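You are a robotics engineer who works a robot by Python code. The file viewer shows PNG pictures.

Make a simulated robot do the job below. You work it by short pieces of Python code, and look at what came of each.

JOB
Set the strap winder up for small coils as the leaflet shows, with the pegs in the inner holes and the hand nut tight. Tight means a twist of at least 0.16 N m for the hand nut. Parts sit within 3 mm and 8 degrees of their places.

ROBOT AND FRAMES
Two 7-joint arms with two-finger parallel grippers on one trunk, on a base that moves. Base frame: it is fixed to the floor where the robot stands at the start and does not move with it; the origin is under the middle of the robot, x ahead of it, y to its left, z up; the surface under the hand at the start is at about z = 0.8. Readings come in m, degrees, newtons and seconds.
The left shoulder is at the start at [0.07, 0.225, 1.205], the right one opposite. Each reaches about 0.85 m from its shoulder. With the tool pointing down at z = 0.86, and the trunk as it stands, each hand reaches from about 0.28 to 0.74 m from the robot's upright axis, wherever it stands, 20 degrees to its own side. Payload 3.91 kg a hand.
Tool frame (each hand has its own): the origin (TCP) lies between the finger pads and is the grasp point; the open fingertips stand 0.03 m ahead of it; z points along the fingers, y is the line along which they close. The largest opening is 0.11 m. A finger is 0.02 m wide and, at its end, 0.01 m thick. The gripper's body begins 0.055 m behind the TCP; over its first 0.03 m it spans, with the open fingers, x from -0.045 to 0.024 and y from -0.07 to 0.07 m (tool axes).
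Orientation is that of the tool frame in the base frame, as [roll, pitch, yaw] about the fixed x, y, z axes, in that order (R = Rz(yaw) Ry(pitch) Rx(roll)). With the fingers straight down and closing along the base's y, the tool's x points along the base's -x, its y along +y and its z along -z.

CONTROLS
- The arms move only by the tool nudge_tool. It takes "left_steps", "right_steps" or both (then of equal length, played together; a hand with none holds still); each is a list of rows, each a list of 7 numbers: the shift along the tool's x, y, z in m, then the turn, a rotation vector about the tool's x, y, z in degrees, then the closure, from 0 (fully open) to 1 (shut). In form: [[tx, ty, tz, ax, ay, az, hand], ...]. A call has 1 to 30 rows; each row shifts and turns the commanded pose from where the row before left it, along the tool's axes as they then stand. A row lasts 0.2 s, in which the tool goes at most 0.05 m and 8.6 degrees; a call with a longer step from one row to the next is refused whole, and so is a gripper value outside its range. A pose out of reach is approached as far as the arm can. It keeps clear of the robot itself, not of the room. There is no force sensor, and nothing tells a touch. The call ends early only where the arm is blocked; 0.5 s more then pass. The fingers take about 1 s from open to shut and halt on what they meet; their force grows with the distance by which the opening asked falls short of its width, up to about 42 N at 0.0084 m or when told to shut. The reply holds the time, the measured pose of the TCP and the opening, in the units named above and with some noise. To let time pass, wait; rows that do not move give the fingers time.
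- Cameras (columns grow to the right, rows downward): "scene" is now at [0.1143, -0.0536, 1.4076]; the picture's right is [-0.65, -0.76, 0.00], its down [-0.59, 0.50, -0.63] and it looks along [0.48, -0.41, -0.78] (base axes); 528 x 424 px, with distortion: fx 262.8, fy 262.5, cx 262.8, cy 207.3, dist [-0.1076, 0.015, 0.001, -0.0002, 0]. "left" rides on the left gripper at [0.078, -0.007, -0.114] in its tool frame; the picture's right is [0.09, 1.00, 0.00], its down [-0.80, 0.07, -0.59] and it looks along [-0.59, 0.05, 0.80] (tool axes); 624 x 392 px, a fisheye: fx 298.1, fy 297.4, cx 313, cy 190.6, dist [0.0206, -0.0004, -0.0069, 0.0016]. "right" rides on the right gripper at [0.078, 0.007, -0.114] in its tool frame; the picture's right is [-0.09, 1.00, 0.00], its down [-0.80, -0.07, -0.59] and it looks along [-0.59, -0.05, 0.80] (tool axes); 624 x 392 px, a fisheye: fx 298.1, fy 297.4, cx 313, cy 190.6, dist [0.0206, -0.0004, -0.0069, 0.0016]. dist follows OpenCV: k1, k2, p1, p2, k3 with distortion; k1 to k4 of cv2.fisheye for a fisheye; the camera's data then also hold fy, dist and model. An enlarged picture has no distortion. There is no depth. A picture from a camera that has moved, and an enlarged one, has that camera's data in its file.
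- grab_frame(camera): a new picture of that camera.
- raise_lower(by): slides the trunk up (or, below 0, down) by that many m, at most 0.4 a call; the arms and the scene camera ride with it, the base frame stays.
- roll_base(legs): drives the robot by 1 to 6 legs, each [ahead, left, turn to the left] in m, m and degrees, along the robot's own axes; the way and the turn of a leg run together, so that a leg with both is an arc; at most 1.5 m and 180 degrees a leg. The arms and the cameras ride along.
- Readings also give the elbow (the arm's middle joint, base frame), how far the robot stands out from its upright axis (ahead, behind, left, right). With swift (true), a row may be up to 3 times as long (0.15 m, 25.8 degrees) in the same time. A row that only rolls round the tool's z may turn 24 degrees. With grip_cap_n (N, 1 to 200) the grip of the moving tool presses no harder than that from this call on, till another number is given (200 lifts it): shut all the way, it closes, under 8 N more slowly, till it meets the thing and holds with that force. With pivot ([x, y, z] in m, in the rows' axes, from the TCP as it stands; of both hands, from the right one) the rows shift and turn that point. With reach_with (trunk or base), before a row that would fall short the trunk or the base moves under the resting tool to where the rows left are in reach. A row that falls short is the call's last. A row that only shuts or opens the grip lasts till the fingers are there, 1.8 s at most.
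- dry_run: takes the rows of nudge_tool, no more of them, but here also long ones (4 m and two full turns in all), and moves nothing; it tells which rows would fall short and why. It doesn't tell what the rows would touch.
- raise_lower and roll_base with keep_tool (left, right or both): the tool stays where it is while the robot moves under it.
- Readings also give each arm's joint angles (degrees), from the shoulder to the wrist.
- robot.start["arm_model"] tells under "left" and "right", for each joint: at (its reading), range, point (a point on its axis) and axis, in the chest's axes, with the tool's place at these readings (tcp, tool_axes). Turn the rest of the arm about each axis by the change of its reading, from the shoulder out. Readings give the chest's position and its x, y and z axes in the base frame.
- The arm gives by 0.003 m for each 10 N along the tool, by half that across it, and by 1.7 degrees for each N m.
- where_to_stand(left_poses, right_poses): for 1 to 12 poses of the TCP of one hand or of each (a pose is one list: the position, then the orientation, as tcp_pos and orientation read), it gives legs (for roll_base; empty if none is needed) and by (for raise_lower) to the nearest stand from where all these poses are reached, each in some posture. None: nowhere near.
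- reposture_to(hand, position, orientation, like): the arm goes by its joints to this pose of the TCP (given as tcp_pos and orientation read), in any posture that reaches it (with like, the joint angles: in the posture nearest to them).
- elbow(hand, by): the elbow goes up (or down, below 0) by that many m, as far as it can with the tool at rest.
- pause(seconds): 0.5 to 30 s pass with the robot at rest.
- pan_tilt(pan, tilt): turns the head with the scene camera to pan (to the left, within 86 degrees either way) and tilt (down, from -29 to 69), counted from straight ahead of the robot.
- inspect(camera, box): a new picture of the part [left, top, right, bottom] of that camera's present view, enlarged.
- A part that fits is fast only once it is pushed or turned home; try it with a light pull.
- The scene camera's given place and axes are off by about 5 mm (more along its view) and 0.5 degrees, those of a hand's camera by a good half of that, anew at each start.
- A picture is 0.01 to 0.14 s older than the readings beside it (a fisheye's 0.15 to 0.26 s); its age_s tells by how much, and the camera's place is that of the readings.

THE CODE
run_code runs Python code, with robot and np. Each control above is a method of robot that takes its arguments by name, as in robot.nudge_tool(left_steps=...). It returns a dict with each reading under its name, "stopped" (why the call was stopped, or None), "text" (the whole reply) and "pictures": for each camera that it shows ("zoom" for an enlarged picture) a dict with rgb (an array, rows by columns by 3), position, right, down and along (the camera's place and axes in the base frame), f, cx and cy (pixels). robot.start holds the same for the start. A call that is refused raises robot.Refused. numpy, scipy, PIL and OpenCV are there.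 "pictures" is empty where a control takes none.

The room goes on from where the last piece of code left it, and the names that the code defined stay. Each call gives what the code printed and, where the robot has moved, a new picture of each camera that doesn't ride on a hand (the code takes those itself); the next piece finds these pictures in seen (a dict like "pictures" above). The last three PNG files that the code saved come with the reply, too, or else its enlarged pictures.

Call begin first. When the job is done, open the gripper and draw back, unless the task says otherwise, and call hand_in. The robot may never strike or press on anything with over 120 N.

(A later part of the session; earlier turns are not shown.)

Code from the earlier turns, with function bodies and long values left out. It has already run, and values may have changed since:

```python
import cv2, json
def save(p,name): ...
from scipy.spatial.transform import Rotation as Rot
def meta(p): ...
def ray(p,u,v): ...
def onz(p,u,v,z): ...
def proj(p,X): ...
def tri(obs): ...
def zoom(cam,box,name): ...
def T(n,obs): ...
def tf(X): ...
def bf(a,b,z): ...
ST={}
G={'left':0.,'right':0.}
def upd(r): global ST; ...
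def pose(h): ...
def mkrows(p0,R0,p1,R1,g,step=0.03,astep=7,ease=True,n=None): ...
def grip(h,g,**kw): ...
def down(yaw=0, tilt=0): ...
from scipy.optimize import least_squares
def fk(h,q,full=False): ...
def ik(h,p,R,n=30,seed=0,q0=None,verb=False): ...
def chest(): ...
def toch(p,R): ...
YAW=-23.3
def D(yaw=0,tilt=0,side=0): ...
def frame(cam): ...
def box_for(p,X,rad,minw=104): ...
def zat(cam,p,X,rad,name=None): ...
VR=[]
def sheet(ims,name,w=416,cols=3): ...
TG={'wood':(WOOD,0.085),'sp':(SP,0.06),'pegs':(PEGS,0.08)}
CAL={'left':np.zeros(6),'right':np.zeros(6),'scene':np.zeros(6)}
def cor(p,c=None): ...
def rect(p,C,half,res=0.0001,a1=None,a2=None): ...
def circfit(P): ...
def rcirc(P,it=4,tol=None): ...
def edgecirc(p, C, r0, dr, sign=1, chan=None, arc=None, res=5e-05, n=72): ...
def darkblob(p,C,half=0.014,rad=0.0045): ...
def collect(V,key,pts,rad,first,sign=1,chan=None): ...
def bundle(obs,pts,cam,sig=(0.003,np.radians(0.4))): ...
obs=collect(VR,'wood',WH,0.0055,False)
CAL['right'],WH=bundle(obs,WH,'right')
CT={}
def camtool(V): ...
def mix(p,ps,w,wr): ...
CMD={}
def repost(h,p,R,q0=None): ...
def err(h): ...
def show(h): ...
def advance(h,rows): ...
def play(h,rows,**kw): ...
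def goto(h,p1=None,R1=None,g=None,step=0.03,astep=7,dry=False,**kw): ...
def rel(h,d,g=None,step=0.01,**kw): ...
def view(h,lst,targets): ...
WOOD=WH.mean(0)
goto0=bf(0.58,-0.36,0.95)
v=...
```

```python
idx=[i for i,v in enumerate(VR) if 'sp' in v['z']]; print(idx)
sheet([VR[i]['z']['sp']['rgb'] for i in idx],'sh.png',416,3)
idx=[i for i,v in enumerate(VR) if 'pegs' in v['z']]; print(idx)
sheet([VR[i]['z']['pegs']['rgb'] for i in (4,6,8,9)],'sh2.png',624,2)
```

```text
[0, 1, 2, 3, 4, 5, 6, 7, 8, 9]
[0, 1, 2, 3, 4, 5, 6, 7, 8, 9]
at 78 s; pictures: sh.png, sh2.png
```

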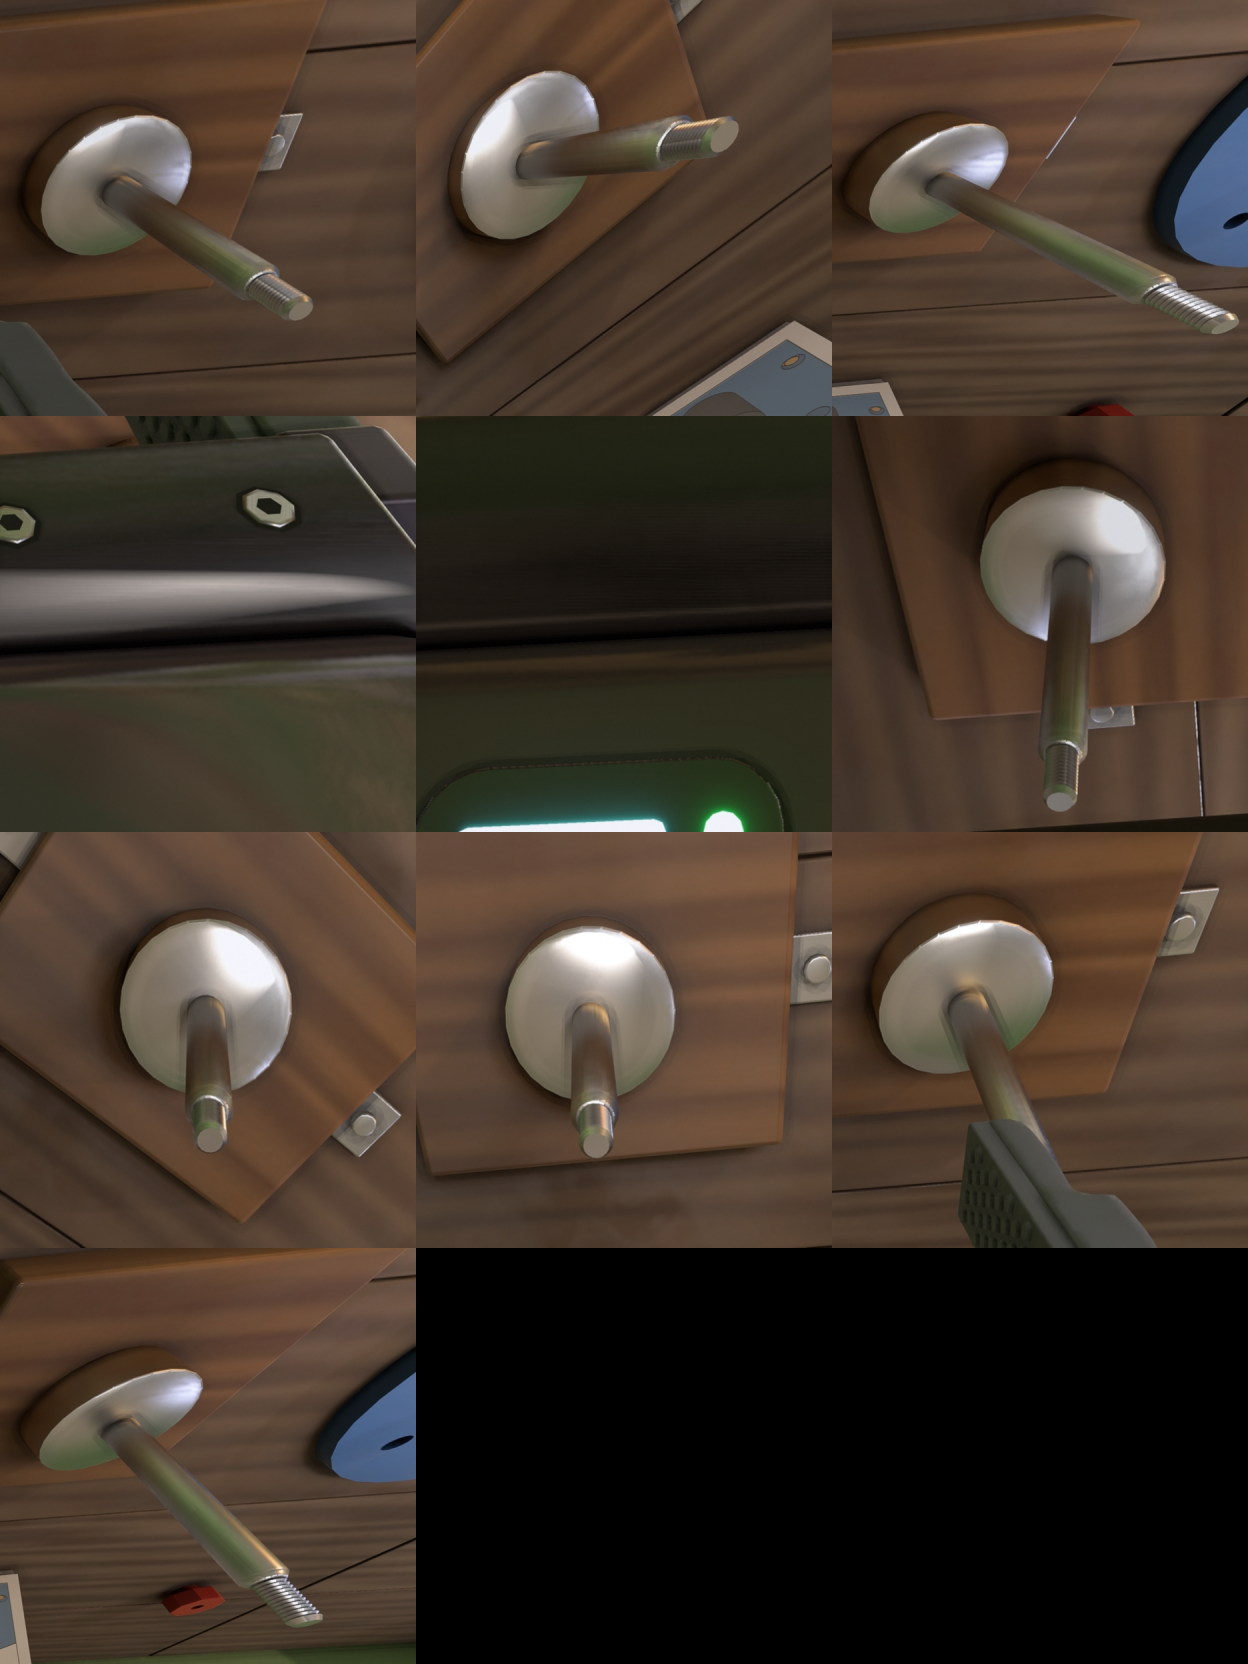

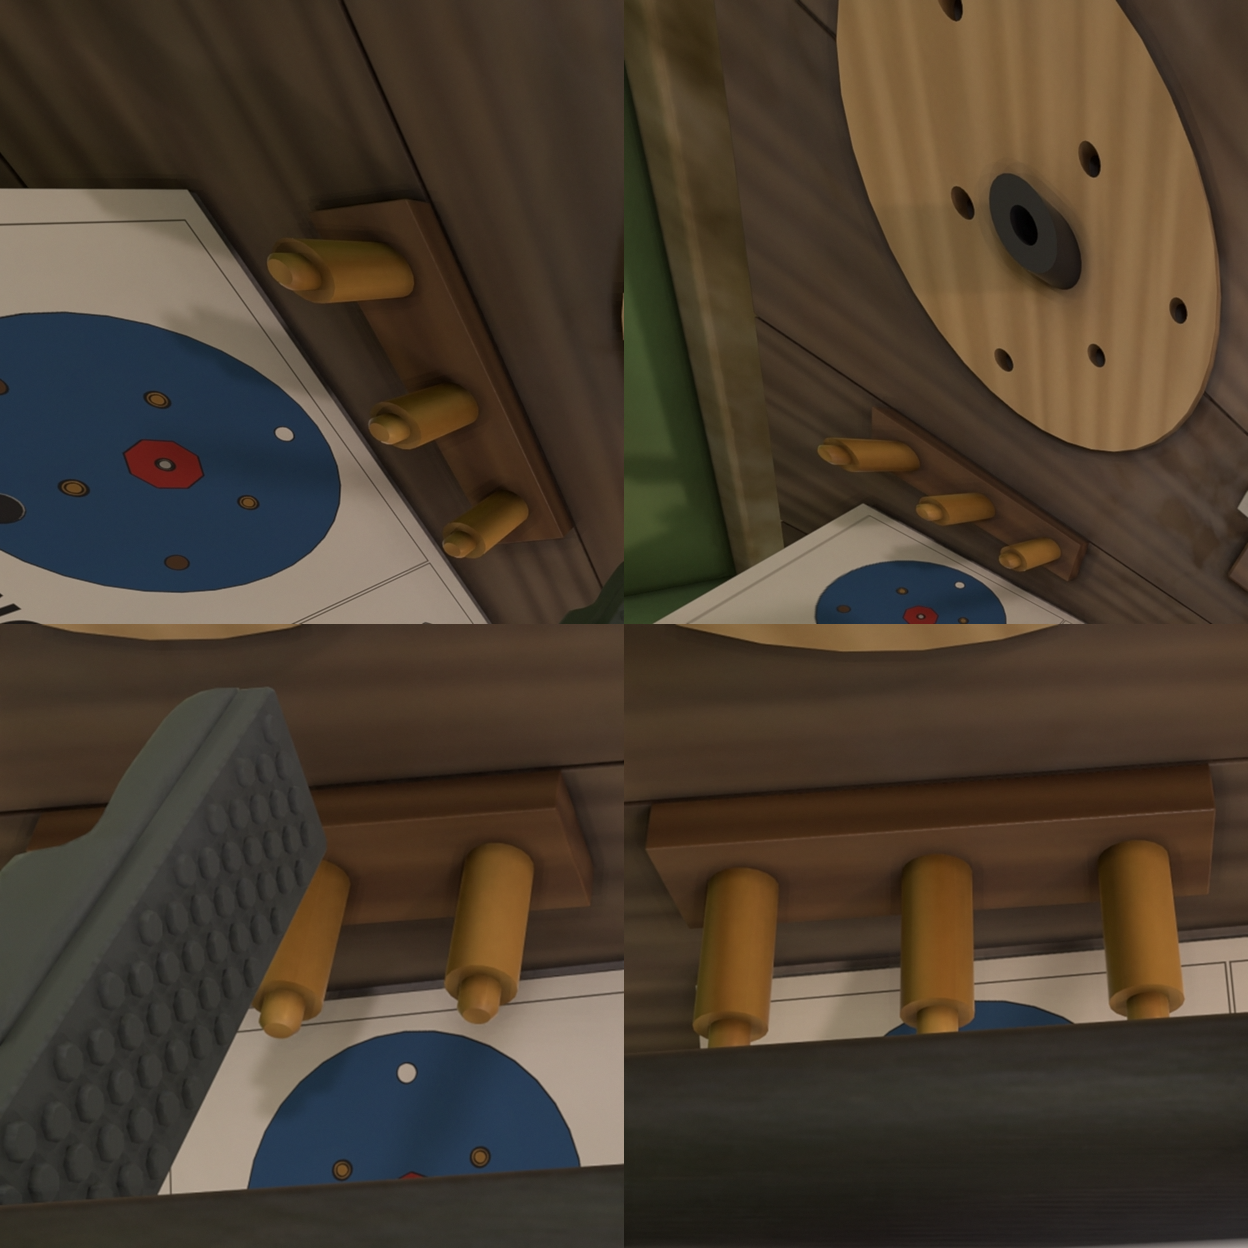

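```python
def avgp(v,key): 
    p=v['z'][key] if key!='full' else v['full']
    return mix(p,v['pose'],0.5,0.3)
def vp(v,key,c=None,dp=None):
    p=cor(avgp(v,key),c); dp=v.get('dp',np.zeros(6)) if dp is None else dp
    R=Rot.from_rotvec(dp[3:]); p['position']=p['position']+dp[:3]
    for k in('right','down','along'): p[k]=R.apply(p[k])
    return p
def bundle2(V,ob,pts,cam,fixcal=False,fixed=(),sp=0.00045,sr=0.06):
    # ob: (view, key, name, uv, sigma)
    names=[n for n in pts if any(o[2]==n for o in ob)]; vi=sorted(set(o[0] for o in ob)); n=len(names)
    base=[]
    for o in ob:
        p=cor(avgp(V[o[0]],o[1]),np.zeros(6)); A=np.stack([p['right'],p['down'],p['along']],1); base.append((p['position'],A,A.T@ray(p,*o[3])))
    P0=np.array([b[0] for b in base]);A0=np.array([b[1] for b in base]);r0=np.array([b[2] for b in base])
    iv=np.array([vi.index(o[0]) for o in ob]); ip=np.array([names.index(o[2]) for o in ob]); sg=np.array([o[4] for o in ob])
    X0=np.array([pts[k] for k in names]); ws=np.array([1e-5 if k in fixed else 0.05 for k in names])[:,None]
    c0=CAL[cam].copy()
    def f(x):
        c=x[:6];P=x[6:6+3*n].reshape(n,3);dp=x[6+3*n:].reshape(-1,6)
        o=P0+A0@c[:3]+dp[iv,:3]; r=Rot.from_rotvec(dp[iv,3:]).apply(A0@Rot.from_rotvec(c[3:]).as_matrix()@r0[...,None]@np.ones(1))
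        res=np.cross(P[ip]-o,r)/sg[:,None]
        pc=(c-c0)/1e-6 if fixcal else np.r_[c[:3]/0.002,c[3:]/np.radians(0.3)]
        return np.r_[res.ravel(),pc,((P-X0)/ws).ravel(),(dp[:,:3]/sp).ravel(),(dp[:,3:]/np.radians(sr)).ravel()]
    s=least_squares(f,np.r_[c0,X0.ravel(),np.zeros(6*len(vi))],loss='soft_l1',f_scale=2,x_scale=0.001)
    sd=np.sqrt(np.diag(np.linalg.inv(s.jac.T@s.jac)))
    e=np.linalg.norm(s.fun[:3*len(ob)].reshape(-1,3),axis=1)*sg*1000
    CAL[cam]=s.x[:6]; print('cal mm',(s.x[:3]*1000).round(2),'deg',np.degrees(s.x[3:6]).round(3),'sd',(sd[:3]*1000).round(2),np.degrees(sd[3:6]).round(3),'rms',np.sqrt((e**2).mean()).round(3))
    dp=s.x[6+3*n:].reshape(-1,6); print('pose rms',(dp[:,:3].std(0)*1000).round(2),np.degrees(dp[:,3:].std(0)).round(3))
    for k,i in enumerate(vi): V[i]['dp']=dp[k]
    for k,nm in enumerate(names):
        pts[nm]=s.x[6+3*k:9+3*k]; print(nm,pts[nm].round(4),'tf',tf(pts[nm]).round(4),'sd',(sd[6+3*k:9+3*k]*1000).round(1),'res',e[ip==k].max().round(2),(ip==k).sum())
def circobs(V,key,pts,name,rad,dr,sign,first=False,chan=None,views=None,tolr=0.001,verb=False):
    out=[];rs=[]
    for i,v in enumerate(V):
        if key not in v['z'] or (views is not None and i not in views): continue
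        p=vp(v,key); C=darkblob(p,pts[name],0.01,rad) if first else pts[name]
        if C is None: continue
        e=edgecirc(p,C,rad,dr,sign,chan)
        if verb: print(name,i,e)
        if e is not None and e[3]<0.00025 and e[2]>0.6 and abs(e[1]-rad)<tolr: out.append((i,key,name,proj(p,e[0])[0],0.0001)); rs.append(e[1])
    if rs: print(name,'r',np.round(np.median(rs),5),len(rs))
    return out
PT={f'w{j}':WH[j].copy() for j in range(6)}
tipuv={0:(301,311),1:(724-416,135),2:(1224-832,327),5:(1059-832,802-416),6:(210,1141-832),7:(596-416,1145-832),9:(307,1621-1248)}
coluv={0:(119,188),5:(1072-832,565-416),6:(206,1008-832),7:(590-416,1013-832)}
PT['tip'],e=tri([(vp(VR[i],'sp'),u*1.5,v*1.5) for i,(u,v) in tipuv.items()]); print(PT['tip'],e)
PT['col'],e=tri([(vp(VR[i],'sp'),u*1.5,v*1.5) for i,(u,v) in coluv.items()]); print(PT['col'],e)
PT['whub']=WOOD+[0,0,0.026]
PT['whub'],e=tri([(vp(VR[i],'wood'),u*2,v*2) for i,(u,v) in {0:(153,195),1:(452-312,207),2:(781-624,203),3:(1104-936,175),7:(459-312,509-312)}.items()]);print(PT['whub'],e)
def allobs():
    ob=[]
    for j in range(6): ob+=circobs(VR,'wood',PT,f'w{j}',0.0055,0.002,1,True)
    ob+=circobs(VR,'wood',PT,'whub',0.007,0.002,1)
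    ob+=circobs(VR,'sp',PT,'col',0.027,0.003,-1,chan=[0,0,1],views=[0,1,2,5,6,7,8,9],tolr=0.003)
    ob+=[(i,'sp','tip',(u*1.5,v*1.5),0.0003) for i,(u,v) in tipuv.items()]
    return ob
bundle2(VR,allobs(),PT,'right')
OBR=allobs(); bundle2(VR,OBR,PT,'right')
```

```text
[ 0.48931412 -0.37852389  0.93997158] [array([ 2.8, -2.5]), array([1.1, 4.1]), array([ 3.4, -4.7]), array([-5.2, -3.3]), array([-2.4, -2.6]), array([ 3.2, -2.2]), array([1. , 3.8])]
[ 0.48830142 -0.37841654  0.83987318] [array([-2.8, -3. ]), array([0.7, 4.3]), array([-0.8,  0.3]), array([-0.1,  2.8])]
[ 0.36036965 -0.58767821  0.83303599] [array([-0.2,  0.2]), array([-1.9,  1.5]), array([ 0.9, -0.6]), array([ 0.2, -0.2]), array([1.8, 0.6])]
w0 r 0.00547 15
w1 r 0.00547 15
w2 r 0.00549 15
w3 r 0.00548 15
w4 r 0.0055 15
w5 r 0.00551 13
whub r 0.00648 15
col r 0.02786 8
cal mm [ 2.9  -0.89 -0.63] deg [0.097 0.024 0.235] sd [0.41 0.78 0.94] [0.078 0.081 0.086] rms 0.072
pose rms [0.2  0.29 0.44] [0.024 0.018 0.03 ]
w0 [ 0.4206 -0.6276  0.8103] tf [ 0.6345 -0.4101  0.8103] sd [0.3 0.3 1.1] res 0.03 15
w1 [ 0.4006 -0.5678  0.8103] tf [ 0.5925 -0.363   0.8103] sd [0.3 0.3 1.1] res 0.02 15
w2 [ 0.3577 -0.633   0.8103] tf [ 0.579  -0.4399  0.8103] sd [0.3 0.4 1.1] res 0.04 15
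w3 [ 0.3645 -0.516   0.8103] tf [ 0.5388 -0.3298  0.8103] sd [0.3 0.3 1.1] res 0.03 15
w4 [ 0.3226 -0.5633  0.8103] tf [ 0.5191 -0.3897  0.8103] sd [0.3 0.3 1.1] res 0.03 15
w5 [ 0.2959 -0.6205  0.8103] tf [ 0.5172 -0.4528  0.8103] sd [0.4 0.4 1.2] res 0.03 13
tip [ 0.4891 -0.378   0.9392] tf [ 0.5988 -0.1537  0.9392] sd [0.4 0.4 1.2] res 0.51 7
col [ 0.489  -0.3783  0.8383] tf [ 0.5987 -0.154   0.8383] sd [0.4 0.4 1.2] res 0.04 8
whub [ 0.3603 -0.588   0.8323] tf [ 0.5635 -0.3975  0.8323] sd [0.3 0.3 1.1] res 0.03 15
w0 r 0.00547 15
w1 r 0.00548 15
w2 r 0.00549 15
w3 r 0.00549 15
w4 r 0.00549 15
w5 r 0.0055 13
whub r 0.00651 15
col r 0.02796 8
cal mm [ 2.91 -0.89 -0.62] deg [0.1   0.024 0.236] sd [0.41 0.78 0.94] [0.078 0.081 0.086] rms 0.071
pose rms [0.2  0.29 0.44] [0.025 0.018 0.03 ]
w0 [ 0.4206 -0.6276  0.8103] tf [ 0.6345 -0.4101  0.8103] sd [0.3 0.3 1.1] res 0.04 15
w1 [ 0.4006 -0.5678  0.8103] tf [ 0.5925 -0.363   0.8103] sd [0.3 0.3 1.1] res 0.02 15
w2 [ 0.3577 -0.633   0.8103] tf [ 0.5789 -0.4399  0.8103] sd [0.3 0.4 1.1] res 0.04 15
w3 [ 0.3645 -0.516   0.8103] tf [ 0.5388 -0.3298  0.8103] sd [0.3 0.3 1.1] res 0.03 15
w4 [ 0.3226 -0.5633  0.8103] tf [ 0.5191 -0.3897  0.8103] sd [0.3 0.3 1.1] res 0.03 15
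w5 [ 0.2959 -0.6205  0.8103] tf [ 0.5172 -0.4528  0.8103] sd [0.4 0.4 1.2] res 0.03 13
tip [ 0.4891 -0.378   0.9392] tf [ 0.5988 -0.1537  0.9392] sd [0.4 0.4 1.2] res 0.5 7
col [ 0.489  -0.3783  0.8383] tf [ 0.5987 -0.154   0.8383] sd [0.4 0.4 1.2] res 0.04 8
whub [ 0.3603 -0.588   0.8323] tf [ 0.5635 -0.3975  0.8323] sd [0.3 0.3 1.1] res 0.03 15
at 78 s; pictures: none, as the robot has not moved
```

```python
VL=[]
CMD['left']=pose('left')
S2=dict(seen['scene']); S2['cam']='scene'
BLUE=onz(S2,178,238,0.81); NUT=onz(S2,164,167,0.81); print(tf(BLUE),tf(NUT))
SP=PT['tip']-[0,0,0.05]
TGL={'blue':(BLUE,0.095),'sp':(SP,0.065),'nut':(NUT,0.04)}
goto('left',bf(0.58,0.16,1.0),D()); repost('left',bf(0.58,0.16,1.0),D())
for a,b,z,yaw,tilt in [(0.58,0.16,1.0,0,0),(0.60,0.12,0.95,0,0),(0.60,0.13,0.95,20,10),(0.60,0.10,0.96,-45,0),(0.60,0.10,0.97,-90,0),(0.60,-0.03,1.01,-90,0),(0.60,-0.08,1.01,-45,0),(0.60,0.0,1.0,0,0),(0.72,0.14,0.95,0,20)]:
    goto('left',bf(a,b,z),D(yaw,tilt)); view('left',VL,TGL); show('left')
sheet([v['full']['rgb'] for v in VL],'sh.png',416,3)
```

```text
[0.58448833 0.1135935  0.81      ] [0.848156   0.14054435 0.81      ]
left cmd tf [0.58 0.16 1.  ] read-cmd mm [-0.9  0.3 -0.6] deg [ 0.2  0.1 -0.3] open 0.1101 q [126, 31, -125, 104, -68, 26, 158] out 0.559
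left cmd tf [0.6  0.12 0.95] read-cmd mm [ 0.4 -0.7 -1.4] deg [ 0.1  0.2 -0.1] open 0.1101 q [115, 24, -122, 96, -67, 21, 159] out 0.559
left cmd tf [0.6  0.13 0.95] read-cmd mm [ 3.5 -0.4 -0.7] deg [-0.38  1.77 -3.27] open 0.1101 q [100, 32, -100, 99, -83, -1, 173] out 0.559
left cmd tf [0.6  0.1  0.96] read-cmd mm [ 0.9  0.1 -1.1] deg [-0.31  1.35 -3.29] open 0.1101 q [113, 22, -118, 93, -70, 22, 111] out 0.559
left cmd tf [0.6  0.1  0.97] read-cmd mm [ 2.5 -0.7 -0.1] deg [-0.35  1.91 -3.21] open 0.1101 q [120, 19, -124, 94, -64, 28, 68] out 0.559
left cmd tf [ 0.6  -0.03  1.01] read-cmd mm [-6.2  2.7  0.4] deg [-0.35  1.91 -3.21] open 0.1101 q [120, 0, -116, 81, -69, 35, 76] out 0.56
left cmd tf [ 0.6  -0.08  1.01] read-cmd mm [-7.1  0.7  2.2] deg [-0.59  1.78 -2.99] open 0.1101 q [118, -8, -115, 72, -71, 37, 121] out 0.56
left cmd tf [ 0.6 -0.   1. ] read-cmd mm [-2.   0.9  0.6] deg [-0.36  1.61 -3.19] open 0.1101 q [115, 6, -112, 83, -74, 28, 162] out 0.56
left cmd tf [0.72 0.14 0.95] read-cmd mm [ 2.6 -6.1 -3.7] deg [-0.61  1.82 -3.33] open 0.1101 q [110, 22, -122, 81, -57, 7, 147] out 0.559
at 104 s; pictures: scene, sh.png
```

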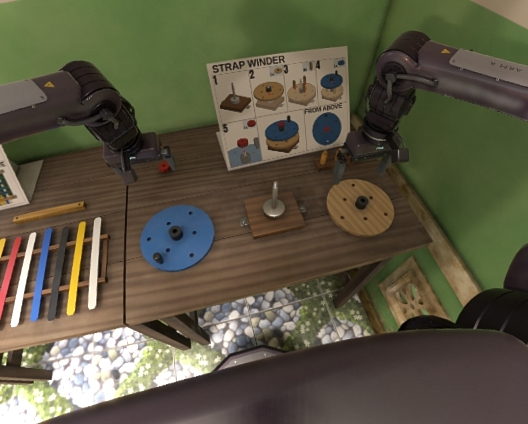

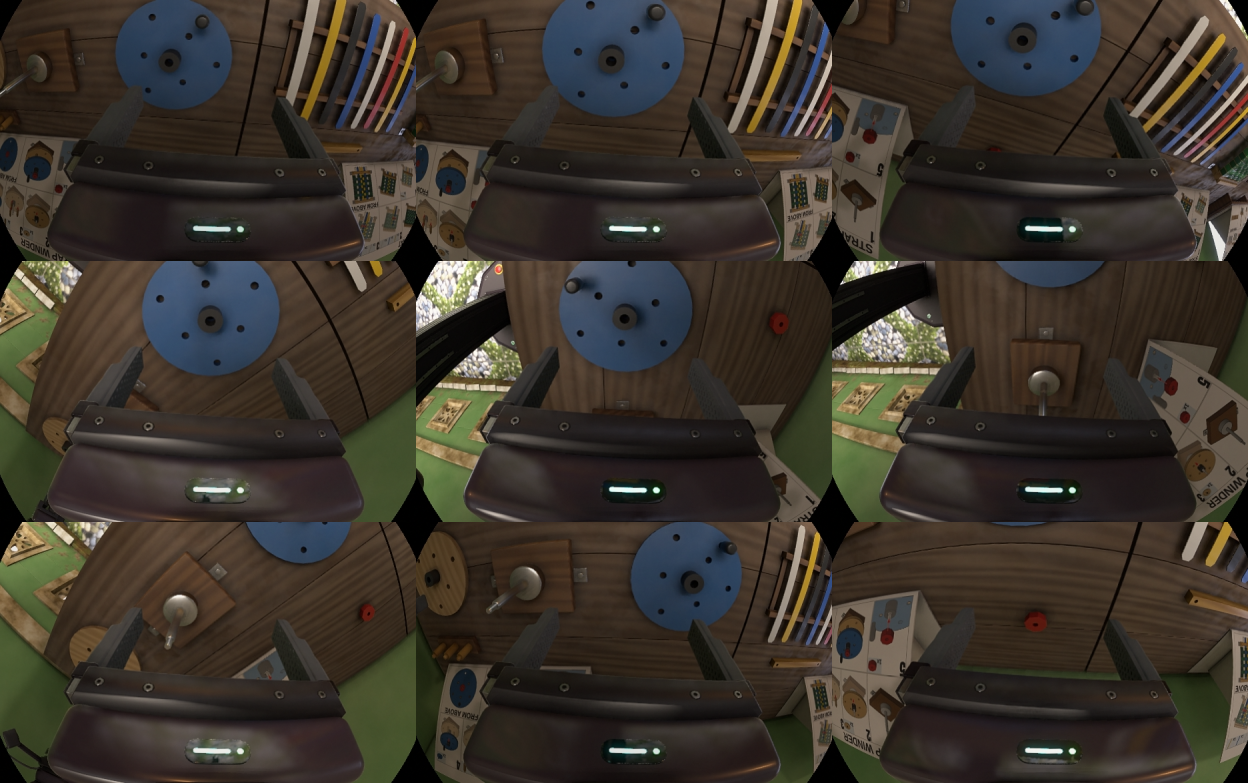

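```python
def play(h,rows,**kw):
    for i in range(0,len(rows),30):
        r=upd(robot.nudge_tool(**{h+'_steps':rows[i:i+30]},**kw)); advance(h,rows[i:i+30]); G[h]=rows[i:i+30][-1][6]
        extra=[l for l in r['text'].split('\n') if not l.startswith(('clock','left_','right_','trunk travel','robot x','stands out','chest','head pan'))]
        if extra: print('NOTE',extra)
        if r.get('stopped') or any('short' in l for l in extra):
            CMD[h]=pose(h); raise RuntimeError('stopped or short')
    return r
CMD['left']=pose('left')
goto('left',bf(0.60,0.12,1.0),D()); repost('left',bf(0.60,0.12,1.0),D()); show('left')
CT['left']=camtool(VL); CT['left']=(np.array([0.078,-0.007,-0.114]),CT['left'][1])
p=vp(VL[1],'full')
for j,(u,v) in enumerate([(610-416,61),(590-416,5),(578-416,51),(635-416,30),(627-416,86),(667-416,65),(574-416,87)]):
    X=onz(p,u*1.5,v*1.5,0.83 if j==0 else 0.808); PT['bhub' if j==0 else f'b{j-1}']=X; print(tf(X))
ims=[]
for v in VL:
    if 'blue' in v['z']:
        im,X,ok=rect(vp(v,'blue'),np.r_[PT['bhub'][:2],0.808],0.11,0.0005)
        for j in range(6): w=PT[f'b{j}']-PT['bhub']; cv2.circle(im,(int((w[0]+.11)/.0005),int((w[1]+.11)/.0005)),11,(255,0,0),1)
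        ims.append(im)
sheet(ims,'sh.png',312,4)
sheet([VL[i]['z']['sp']['rgb'] for i in (0,1,5,6,7)]+[VL[8]['z']['nut']['rgb']],'sh2.png',416,3)
```

```text
NOTE ["left joints allow a turn about the tool's z of: [340.0, -10.0]"]
left cmd tf [0.6  0.12 1.  ] read-cmd mm [-0.  -0.   0.4] deg [ 0.  -0.2 -0. ] open 0.1101 q [116, 26, -112, 95, -77, 21, 156] out 0.559
[ 0.0781 -0.007  -0.1134] [[0.04, -0.1, -0.12], [-0.12, -0.06, -0.01], [0.1, 0.1, -0.01], [0.03, 0.07, -0.09], [-0.03, -0.07, 0.05], [-0.05, 0.05, 0.12], [-0.03, 0.15, 0.06], [0.03, 0.01, 0.02], [0.03, -0.16, -0.03]]
[0.59638635 0.10189548 0.83      ]
[0.53080444 0.07206    0.808     ]
[0.59155159 0.0580631  0.808     ]
[0.55912774 0.12936194 0.808     ]
[0.63816676 0.12663872 0.808     ]
[0.6013366 0.1773571 0.808    ]
[0.6448631  0.05134308 0.808     ]
at 106 s; pictures: scene, sh.png, sh2.png
```

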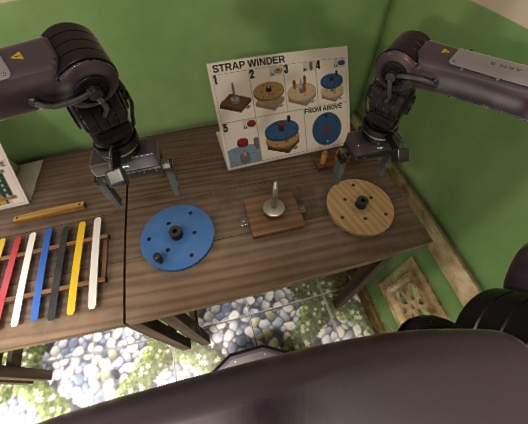

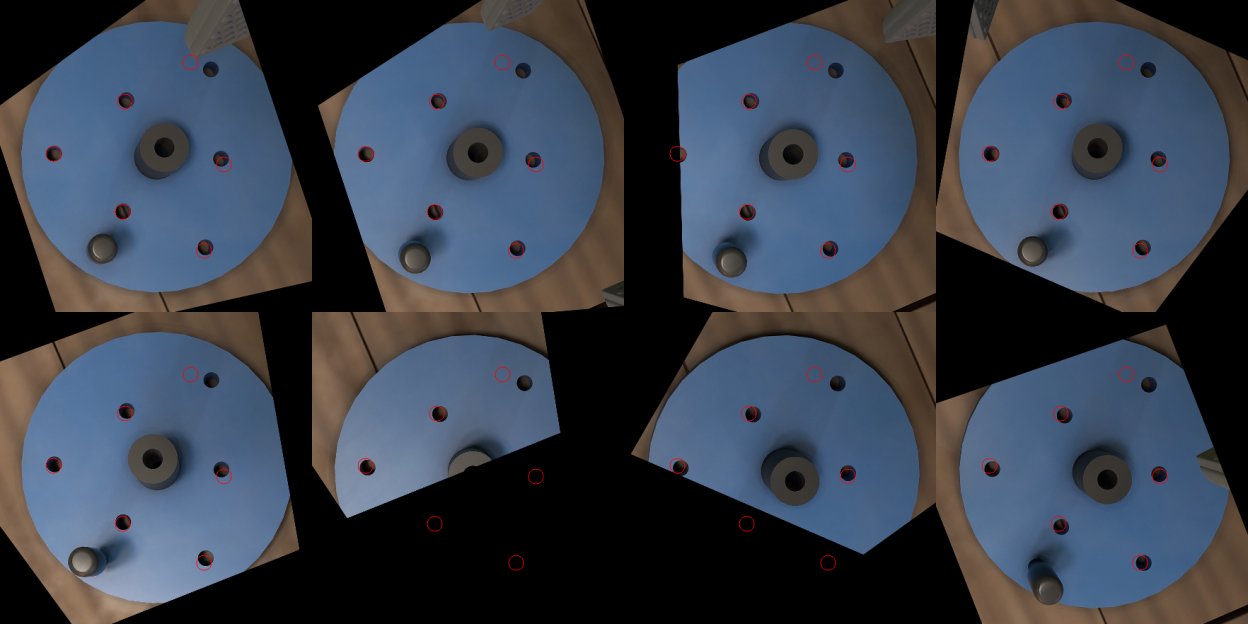

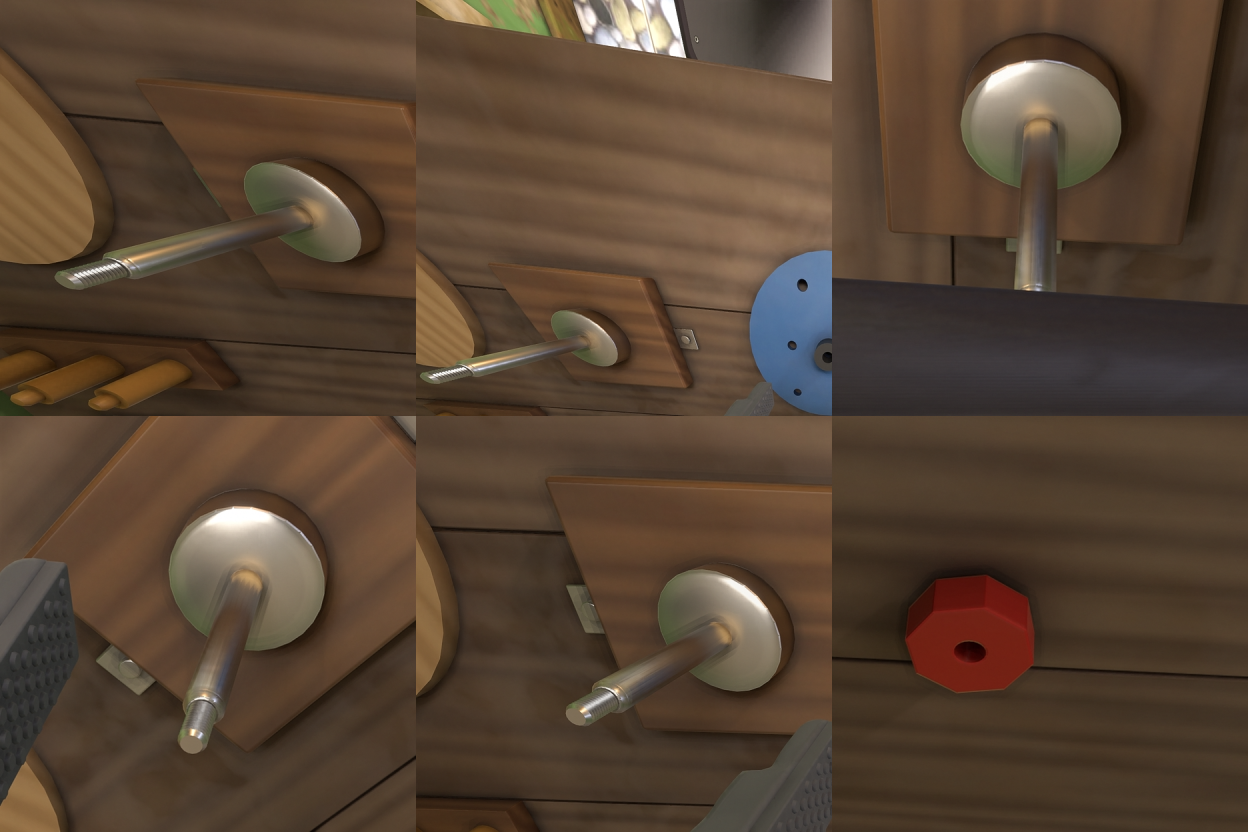

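```python
PT['b5']=PT['b5']+[0.0145,-0.0048*-1,0]
PL={k:v.copy() for k,v in PT.items()}
tipL={0:(68,280),6:(192,742-416),7:(578-416,716-416)}
def allobsL():
    ob=[]
    for j in range(6): ob+=circobs(VL,'blue',PL,f'b{j}',0.0057,0.002,1,True,chan=[0,0,1])
    ob+=circobs(VL,'blue',PL,'bhub',0.0065,0.002,1,views=[0,1,2,3,4,6,7])
    ob+=circobs(VL,'sp',PL,'col',0.028,0.004,-1,chan=[0,0,1],views=[0,1,5,6,7],tolr=0.003)
    ob+=[(i,'sp','tip',(u*1.5,v*1.5),0.0003) for i,(u,v) in tipL.items()]
    return ob
bundle2(VL,allobsL(),PL,'left')
OBL=allobsL(); bundle2(VL,OBL,PL,'left')
print(PT['col'],PT['tip'])
```

```text
b0 r 0.00557 7
b1 r 0.00556 8
b2 r 0.00557 6
b3 r 0.00556 7
b4 r 0.00556 6
b5 r 0.00556 8
bhub r 0.00659 5
col r 0.02795 5
cal mm [-0.62 -0.53 -0.3 ] deg [-0.184  0.005 -0.128] sd [0.44 1.2  1.45] [0.091 0.105 0.117] rms 0.069
pose rms [0.2  0.21 0.3 ] [0.024 0.014 0.026]
tip [ 0.4891 -0.378   0.9392] tf [ 0.5987 -0.1537  0.9392] sd [0.6 1.  2. ] res 0.39 3
col [ 0.489  -0.3779  0.8395] tf [ 0.5986 -0.1537  0.8395] sd [0.6 0.7 2. ] res 0.03 5
bhub [ 0.5885 -0.1415  0.8334] tf [0.5964 0.1028 0.8334] sd [0.3 0.3 2. ] res 0.03 5
b0 [ 0.5167 -0.1439  0.8116] tf [0.5314 0.0722 0.8116] sd [0.3 0.3 2. ] res 0.03 7
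b1 [ 0.5673 -0.1811  0.8114] tf [0.5927 0.058  0.8114] sd [0.3 0.3 2. ] res 0.03 8
b2 [ 0.5647 -0.1034  0.8115] tf [0.5596 0.1284 0.8115] sd [0.3 0.4 2. ] res 0.03 6
b3 [ 0.6334 -0.14    0.8113] tf [0.6371 0.1219 0.8113] sd [0.4 0.4 2. ] res 0.04 7
b4 [ 0.6223 -0.0781  0.8114] tf [0.6025 0.1744 0.8114] sd [0.4 0.4 2. ] res 0.05 6
b5 [ 0.6265 -0.2026  0.8113] tf [0.6555 0.0618 0.8113] sd [0.4 0.4 2. ] res 0.07 8
b0 r 0.00551 7
b1 r 0.0055 8
b2 r 0.0055 6
b3 r 0.00551 7
b4 r 0.0055 6
b5 r 0.00551 8
bhub r 0.00652 7
col r 0.0279 5
cal mm [-0.65 -0.55 -0.35] deg [-0.194  0.014 -0.131] sd [0.44 1.19 1.44] [0.084 0.103 0.116] rms 0.068
pose rms [0.2  0.21 0.31] [0.024 0.014 0.027]
tip [ 0.4891 -0.378   0.9392] tf [ 0.5987 -0.1537  0.9392] sd [0.6 1.  2. ] res 0.4 3
col [ 0.489  -0.378   0.8395] tf [ 0.5986 -0.1537  0.8395] sd [0.6 0.7 2. ] res 0.03 5
bhub [ 0.5885 -0.1415  0.8334] tf [0.5965 0.1028 0.8334] sd [0.3 0.3 2. ] res 0.03 7
b0 [ 0.5167 -0.1439  0.8116] tf [0.5314 0.0722 0.8116] sd [0.3 0.3 2. ] res 0.03 7
b1 [ 0.5673 -0.1811  0.8115] tf [0.5927 0.0581 0.8115] sd [0.3 0.3 2. ] res 0.03 8
b2 [ 0.5647 -0.1034  0.8115] tf [0.5596 0.1284 0.8115] sd [0.3 0.4 2. ] res 0.03 6
b3 [ 0.6334 -0.14    0.8114] tf [0.6371 0.1219 0.8114] sd [0.4 0.4 2. ] res 0.03 7
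b4 [ 0.6223 -0.0781  0.8114] tf [0.6025 0.1744 0.8114] sd [0.4 0.4 2. ] res 0.05 6
b5 [ 0.6265 -0.2025  0.8113] tf [0.6555 0.0618 0.8113] sd [0.4 0.4 2. ] res 0.07 8
[ 0.4889774  -0.37828978  0.83829063] [ 0.48911179 -0.37803734  0.93922078]
at 106 s; pictures: none, as the robot has not moved
```

```python
PL['col']=PT['col'].copy(); bundle2(VL,OBL,PL,'left',fixed=('col',))
for k in PL:
    if k.startswith('b'): PT[k]=PL[k].copy()
AX=np.r_[(PT['col'][:2]+PT['tip'][:2])/2,0]
def cl(o): return 1-o/0.11
goto('left',bf(0.56,0.22,1.02),D())
hub=PT['whub']
goto('right',np.r_[hub[:2],0.93],D(50),g=cl(0.06))
goto('right',np.r_[hub[:2],0.875],D(50),step=0.02); show('right')
tmp=[]; v=view('right',tmp,{'wood':(hub,0.07)}); save(v['full'],'x.png'); save(v['z']['wood'],'y.png')
def intool(v,key,X):
    # place of world point X (as seen by the camera) in the tool frame
    p=vp(v,key); A=np.stack([p['right'],p['down'],p['along']],1); xc=A.T@(np.array(X)-p['position'])
    t,m=CT[p['cam']]; c=CAL[p['cam']]
    return t+m.apply(c[:3]+Rot.from_rotvec(c[3:]).apply(xc))
e=edgecirc(vp(v,'wood'),hub,0.0065,0.002); print(e,intool(v,'wood',e[0]))
```

```text
cal mm [-0.65 -1.09  0.25] deg [-0.199  0.024 -0.128] sd [0.42 0.48 0.46] [0.082 0.068 0.073] rms 0.068
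pose rms [0.2  0.24 0.28] [0.027 0.015 0.027]
tip [ 0.489  -0.3783  0.9382] tf [ 0.5988 -0.154   0.9382] sd [0.2 0.8 0.7] res 0.4 3
col [ 0.489  -0.3783  0.8383] tf [ 0.5987 -0.154   0.8383] sd [0. 0. 0.] res 0.03 5
bhub [ 0.5885 -0.1415  0.8324] tf [0.5965 0.1029 0.8324] sd [0.3 0.3 0.5] res 0.03 7
b0 [ 0.5166 -0.1438  0.8105] tf [0.5314 0.0722 0.8105] sd [0.3 0.3 0.5] res 0.03 7
b1 [ 0.5674 -0.1811  0.8103] tf [0.5927 0.0581 0.8103] sd [0.3 0.3 0.5] res 0.03 8
b2 [ 0.5648 -0.1033  0.8104] tf [0.5596 0.1285 0.8104] sd [0.3 0.3 0.6] res 0.02 6
b3 [ 0.6335 -0.14    0.8103] tf [0.6372 0.122  0.8103] sd [0.3 0.3 0.6] res 0.03 7
b4 [ 0.6224 -0.078   0.8103] tf [0.6025 0.1745 0.8103] sd [0.4 0.4 0.7] res 0.05 6
b5 [ 0.6266 -0.2026  0.8102] tf [0.6556 0.0618 0.8102] sd [0.3 0.3 0.5] res 0.07 8
NOTE ["left joints allow a turn about the tool's z of: [330.0, -20.0]"]
NOTE ["right joints allow a turn about the tool's z of: [100.0, -240.0]"]
NOTE ["right joints allow a turn about the tool's z of: [100.0, -240.0]"]
right cmd tf [ 0.5635 -0.3975  0.875 ] read-cmd mm [0.  1.1 1.2] deg [0.14 0.01 0.1 ] open 0.0604 q [114, 66, -132, 96, -69, 7, 69] out 0.567
(array([ 0.36090692, -0.58703084,  0.83231316]), np.float64(0.006523674816633186), np.float64(1.0), np.float64(2.868415758779555e-05)) [-0.00028382 -0.00013368  0.04267488]
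at 113 s; pictures: scene, x.png, y.png
```

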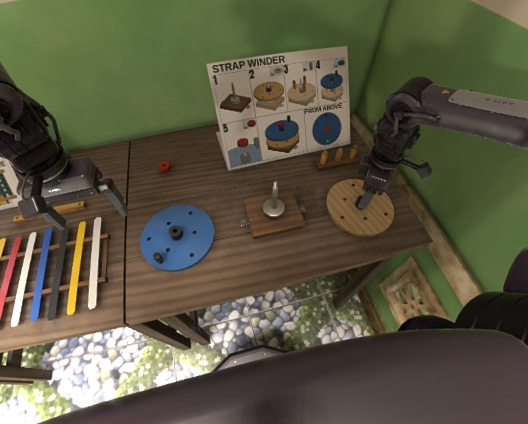

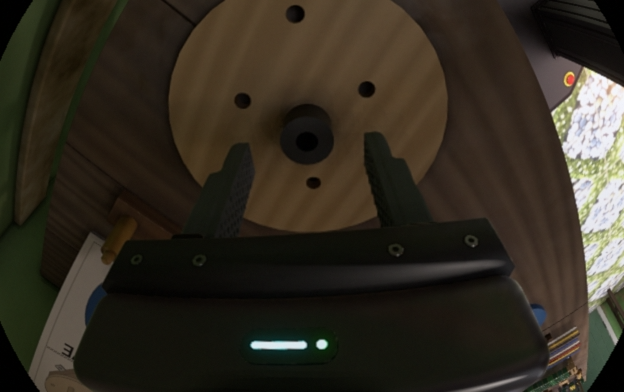

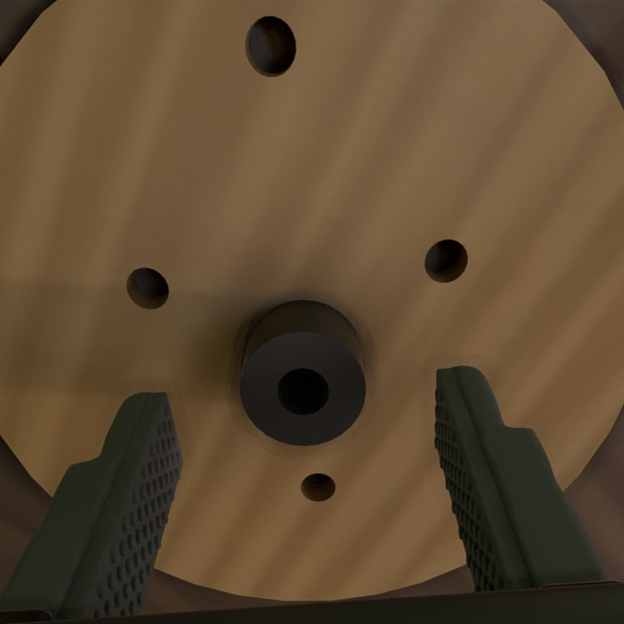

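```python
def play(h,rows,**kw):
    for i in range(0,len(rows),30):
        r=upd(robot.nudge_tool(**{h+'_steps':rows[i:i+30]},**kw)); advance(h,rows[i:i+30]); G[h]=rows[i:i+30][-1][6]
        extra=[l for l in r['text'].split('\n') if not l.startswith(('clock','left_','right_','trunk travel','robot x','stands out','chest','head pan')) and 'joints allow' not in l]
        if extra: print('NOTE',extra)
        if r.get('stopped') or any('short' in l for l in extra):
            CMD[h]=pose(h); raise RuntimeError('stopped or short')
    return r
def toolcam(p):
    # the picture's camera, expressed in its own tool frame
    t,m=CT[p['cam']]; q=dict(p); q['position']=t.copy(); q['right'],q['down'],q['along']=m.as_matrix().T; return cor(q)
q=toolcam(v['z']['wood'])
for (u,w),y in [((165,393),-0.0302),((183,463),-0.0302),((438,370),0.0302),((435,440),0.0302)]:
    r=ray(q,u,w); print(q['position']+r*(y-q['position'][1])/r[1])
rel('right',[0,0,-0.0257]); show('right')
grip('right',1.0); show('right')
rel('right',[0,0,0.02]); show('right')
v=view('right',tmp,{'wood':(hub+[0,0,0.01],0.06)}); save(v['full'],'x.png'); save(v['z']['wood'],'y.png')
```

```text
[ 0.01066446 -0.0302      0.02610098]
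[-0.0087014  -0.0302      0.02671778]
[0.0146491  0.0302     0.01781612]
[-0.00414519  0.0302      0.0206595 ]
right cmd tf [ 0.5635 -0.3975  0.8493] read-cmd mm [ 1.1 -1.7  1.3] deg [0.14 0.01 0.1 ] open 0.0604 q [107, 66, -128, 94, -67, 5, 68] out 0.566
right cmd tf [ 0.5635 -0.3975  0.8493] read-cmd mm [ 1.7 -1.9  1.2] deg [0.21 0.09 0.1 ] open 0.0302 q [107, 66, -128, 94, -67, 5, 68] out 0.566
right cmd tf [ 0.5635 -0.3975  0.8693] read-cmd mm [0.9 0.1 0.4] deg [0.18 0.37 0.1 ] open 0.029 q [109, 67, -126, 95, -70, 6, 68] out 0.568
at 117 s; pictures: scene, x.png, y.png
```

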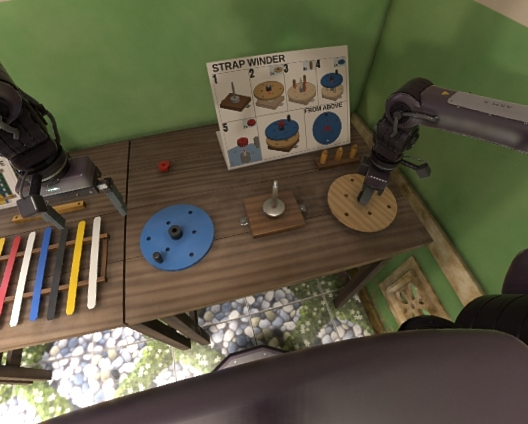

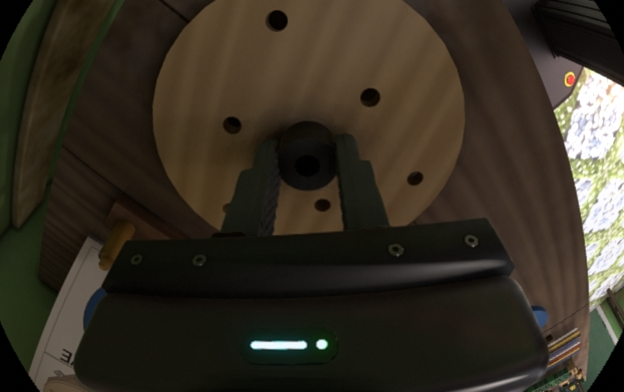

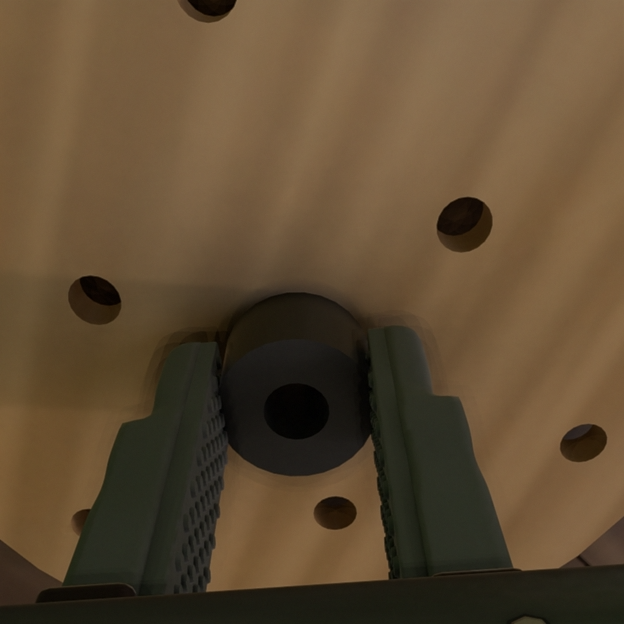

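```python
def inframe(p,t,R):
    q=dict(p); Ri=R.inv(); q['position']=Ri.apply(p['position']-t)
    for k in('right','down','along'): q[k]=Ri.apply(p[k])
    return q
def discmodel(rh=0.0055):
    m=[(np.array([0,0,0.022]),0.0065)]
    for k in range(3):
        a=np.radians(120*k); m.append((np.array([0.045*np.cos(a),0.045*np.sin(a),0]),rh))
    for k in range(3):
        a=np.radians(60+120*k); m.append((np.array([0.072*np.cos(a),0.072*np.sin(a),0]),rh))
    return m
print([np.linalg.norm((PT[f'w{j}']-PT['whub'])[:2]).round(5) for j in range(6)],[np.linalg.norm((PT[f'b{j}']-PT['bhub'])[:2]).round(5) for j in range(6)])
print([np.degrees(np.arctan2(*tf(PT[f'w{j}']-PT['whub'])[1::-1])).round(2) for j in range(6)],[np.degrees(np.arctan2(*tf(PT[f'b{j}']-PT['bhub'])[1::-1])).round(2) for j in range(6)])
def fitobj(ps,model,t,R,chan=None,level=None,verb=True,first=True,use=None):
    for it in range(3):
        ob=[]
        for p in ps:
            q=inframe(p,t,R)
            for j,(X,rad) in enumerate(model):
                if use is not None and j not in use: continue
                C=darkblob(q,X,0.009,rad) if (it==0 and first and j>0) else X
                if C is None: continue
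                e=edgecirc(q,C,rad,0.002 if it==0 else 0.0012,1,chan)
                if e is not None and e[3]<0.00015 and e[2]>0.7 and abs(e[1]-rad)<0.0004: ob.append((p,j,ray(p,*proj(q,e[0])[0])))
        def f(x):
            RR=R*Rot.from_rotvec(x[3:]); tt=t+x[:3]
            res=[np.cross(tt+RR.apply(model[j][0])-p['position'],r)/0.00005 for p,j,r in ob]
            pri=np.r_[x[:3]/0.005,x[3:]/0.1]
            if level is not None: pri=np.r_[pri,RR.apply([0,0,1])[:2]/level]
            return np.r_[np.concatenate(res),pri]
        s=least_squares(f,np.zeros(6),x_scale=0.001); t=t+s.x[:3]; R=R*Rot.from_rotvec(s.x[3:])
    if verb: print('used',[j for p,j,r in ob],'rms mm',(np.sqrt((s.fun[:3*len(ob)]**2).mean())*0.05).round(3))
    return t,R
def tilt(R): return np.degrees(R.apply([0,0,1])[:2]).round(2)
DM=discmodel()
R0=Rot.from_euler('z',YAW+50,degrees=True)
tW,RW=D(50).inv().apply([0,0,-0.039]),D(50).inv()*R0
v=view('right',tmp,{'wood':(hub+[0,0,0.01],0.085),'hub':(hub+[0,0,0.02],0.03)})
tW,RW=fitobj([toolcam(v['z']['wood']),toolcam(v['z']['hub'])],DM,tW,RW); print(tW.round(4),tilt(RW),RW.as_euler('xyz',degrees=True))
```

```text
[np.float64(0.07213), np.float64(0.04508), np.float64(0.04508), np.float64(0.07214), np.float64(0.04507), np.float64(0.07214)] [np.float64(0.07194), np.float64(0.04497), np.float64(0.04496), np.float64(0.04496), np.float64(0.07193), np.float64(0.07198)]
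[np.float64(-10.0), np.float64(50.0), np.float64(-69.98), np.float64(110.01), np.float64(170.02), np.float64(-129.97)] [np.float64(-154.8), np.float64(-94.8), np.float64(145.22), np.float64(25.18), np.float64(85.21), np.float64(-34.81)]
used [0, 1, 2, 3, 4, 5, 0, 1] rms mm 0.017
[-0.0009  0.0004  0.0384] [-0.07 -0.03] [-1.79957123e+02 -6.65086352e-02  1.73419201e+02]
at 118 s; pictures: scene, 217_zoom.png, 218_zoom.png
```

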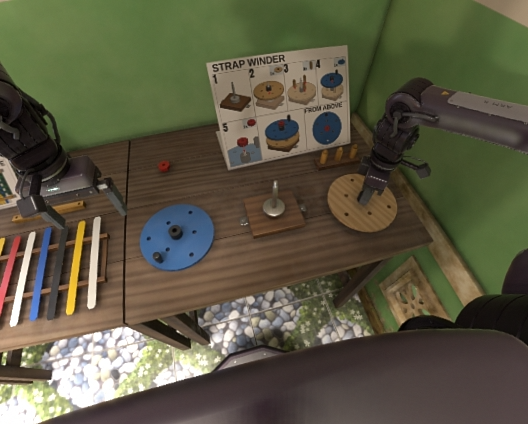

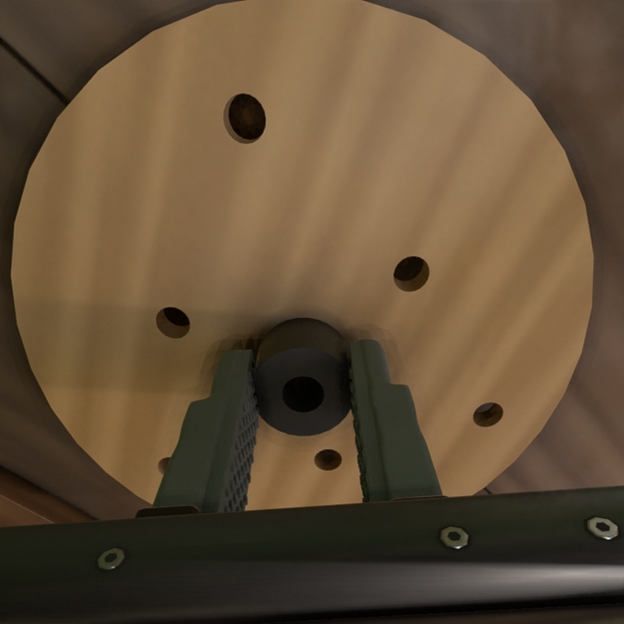

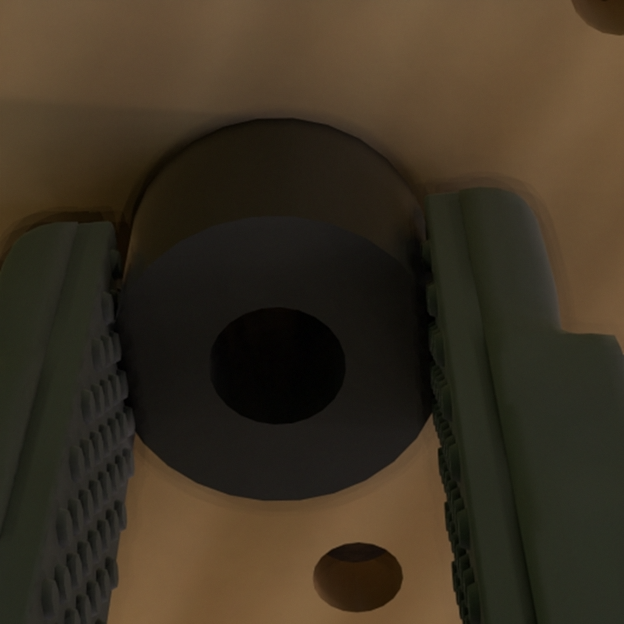

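```python
def est(h,p=None):
    p=frame(h) if p is None else p; p['cam']=h; m=mix(p,pose(h),0.5,0.3); t,M=CT[h]
    R=Rot.from_matrix(np.stack([m[k] for k in('right','down','along')],1))*M.inv()
    return m['position']-R.apply(t),R
def toolfor(t,R,tO,RO):
    Rt=R*RO.inv(); return np.array(t)-Rt.apply(tO),Rt
def objnow(h,tO,RO):
    p,R=est(h); return p+R.apply(tO),R*RO
RZ=lambda a: Rot.from_euler('z',YAW+a,degrees=True)
rel('right',[0,0,0.145],step=0.03)
p,R=toolfor(AX+[0,0,0.975],RZ(0),tW,RW); goto('right',p,R,step=0.025); show('right')
p,R=toolfor(AX+[0,0,0.953],RZ(0),tW,RW); goto('right',p,R,step=0.01); upd(robot.pause(seconds=0.5)); show('right')
t,R=objnow('right',tW,RW); print(tf(t-AX).round(4),tilt(R))
v=view('right',tmp,{'wood':(t,0.085),'hub':(t+[0,0,0.02],0.03)})
tW2,RW2=fitobj([toolcam(v['z']['wood']),toolcam(v['z']['hub'])],DM,tW,RW); print(tW2.round(4),RW2.as_euler('xyz',degrees=True))
save(v['full'],'x.png')
ps=frame('scene'); ps['cam']='scene'; zat('scene',ps,AX+[0,0,0.92],0.1,'y')
```

```text
right cmd tf [ 0.5977 -0.1541  1.0134] read-cmd mm [-0.3  1.1  1.2] deg [-0.18 -0.11  0.38] open 0.029 q [122, 33, -119, 100, -75, 24, 161] out 0.45
right cmd tf [ 0.5977 -0.1541  0.9914] read-cmd mm [-0.4 -2.2 -0.1] deg [-0.18 -0.11  0.38] open 0.029 q [119, 33, -119, 100, -74, 21, 161] out 0.452
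[ 1.00e-04 -2.40e-03  9.53e-01] [0.01 0.2 ]
used [0, 1, 2, 3, 4, 5, 0, 1] rms mm 0.01
[-0.001   0.0004  0.0384] [-1.79945057e+02 -8.14276382e-02  1.73398958e+02]
at 127 s; pictures: scene, x.png, y.png
```

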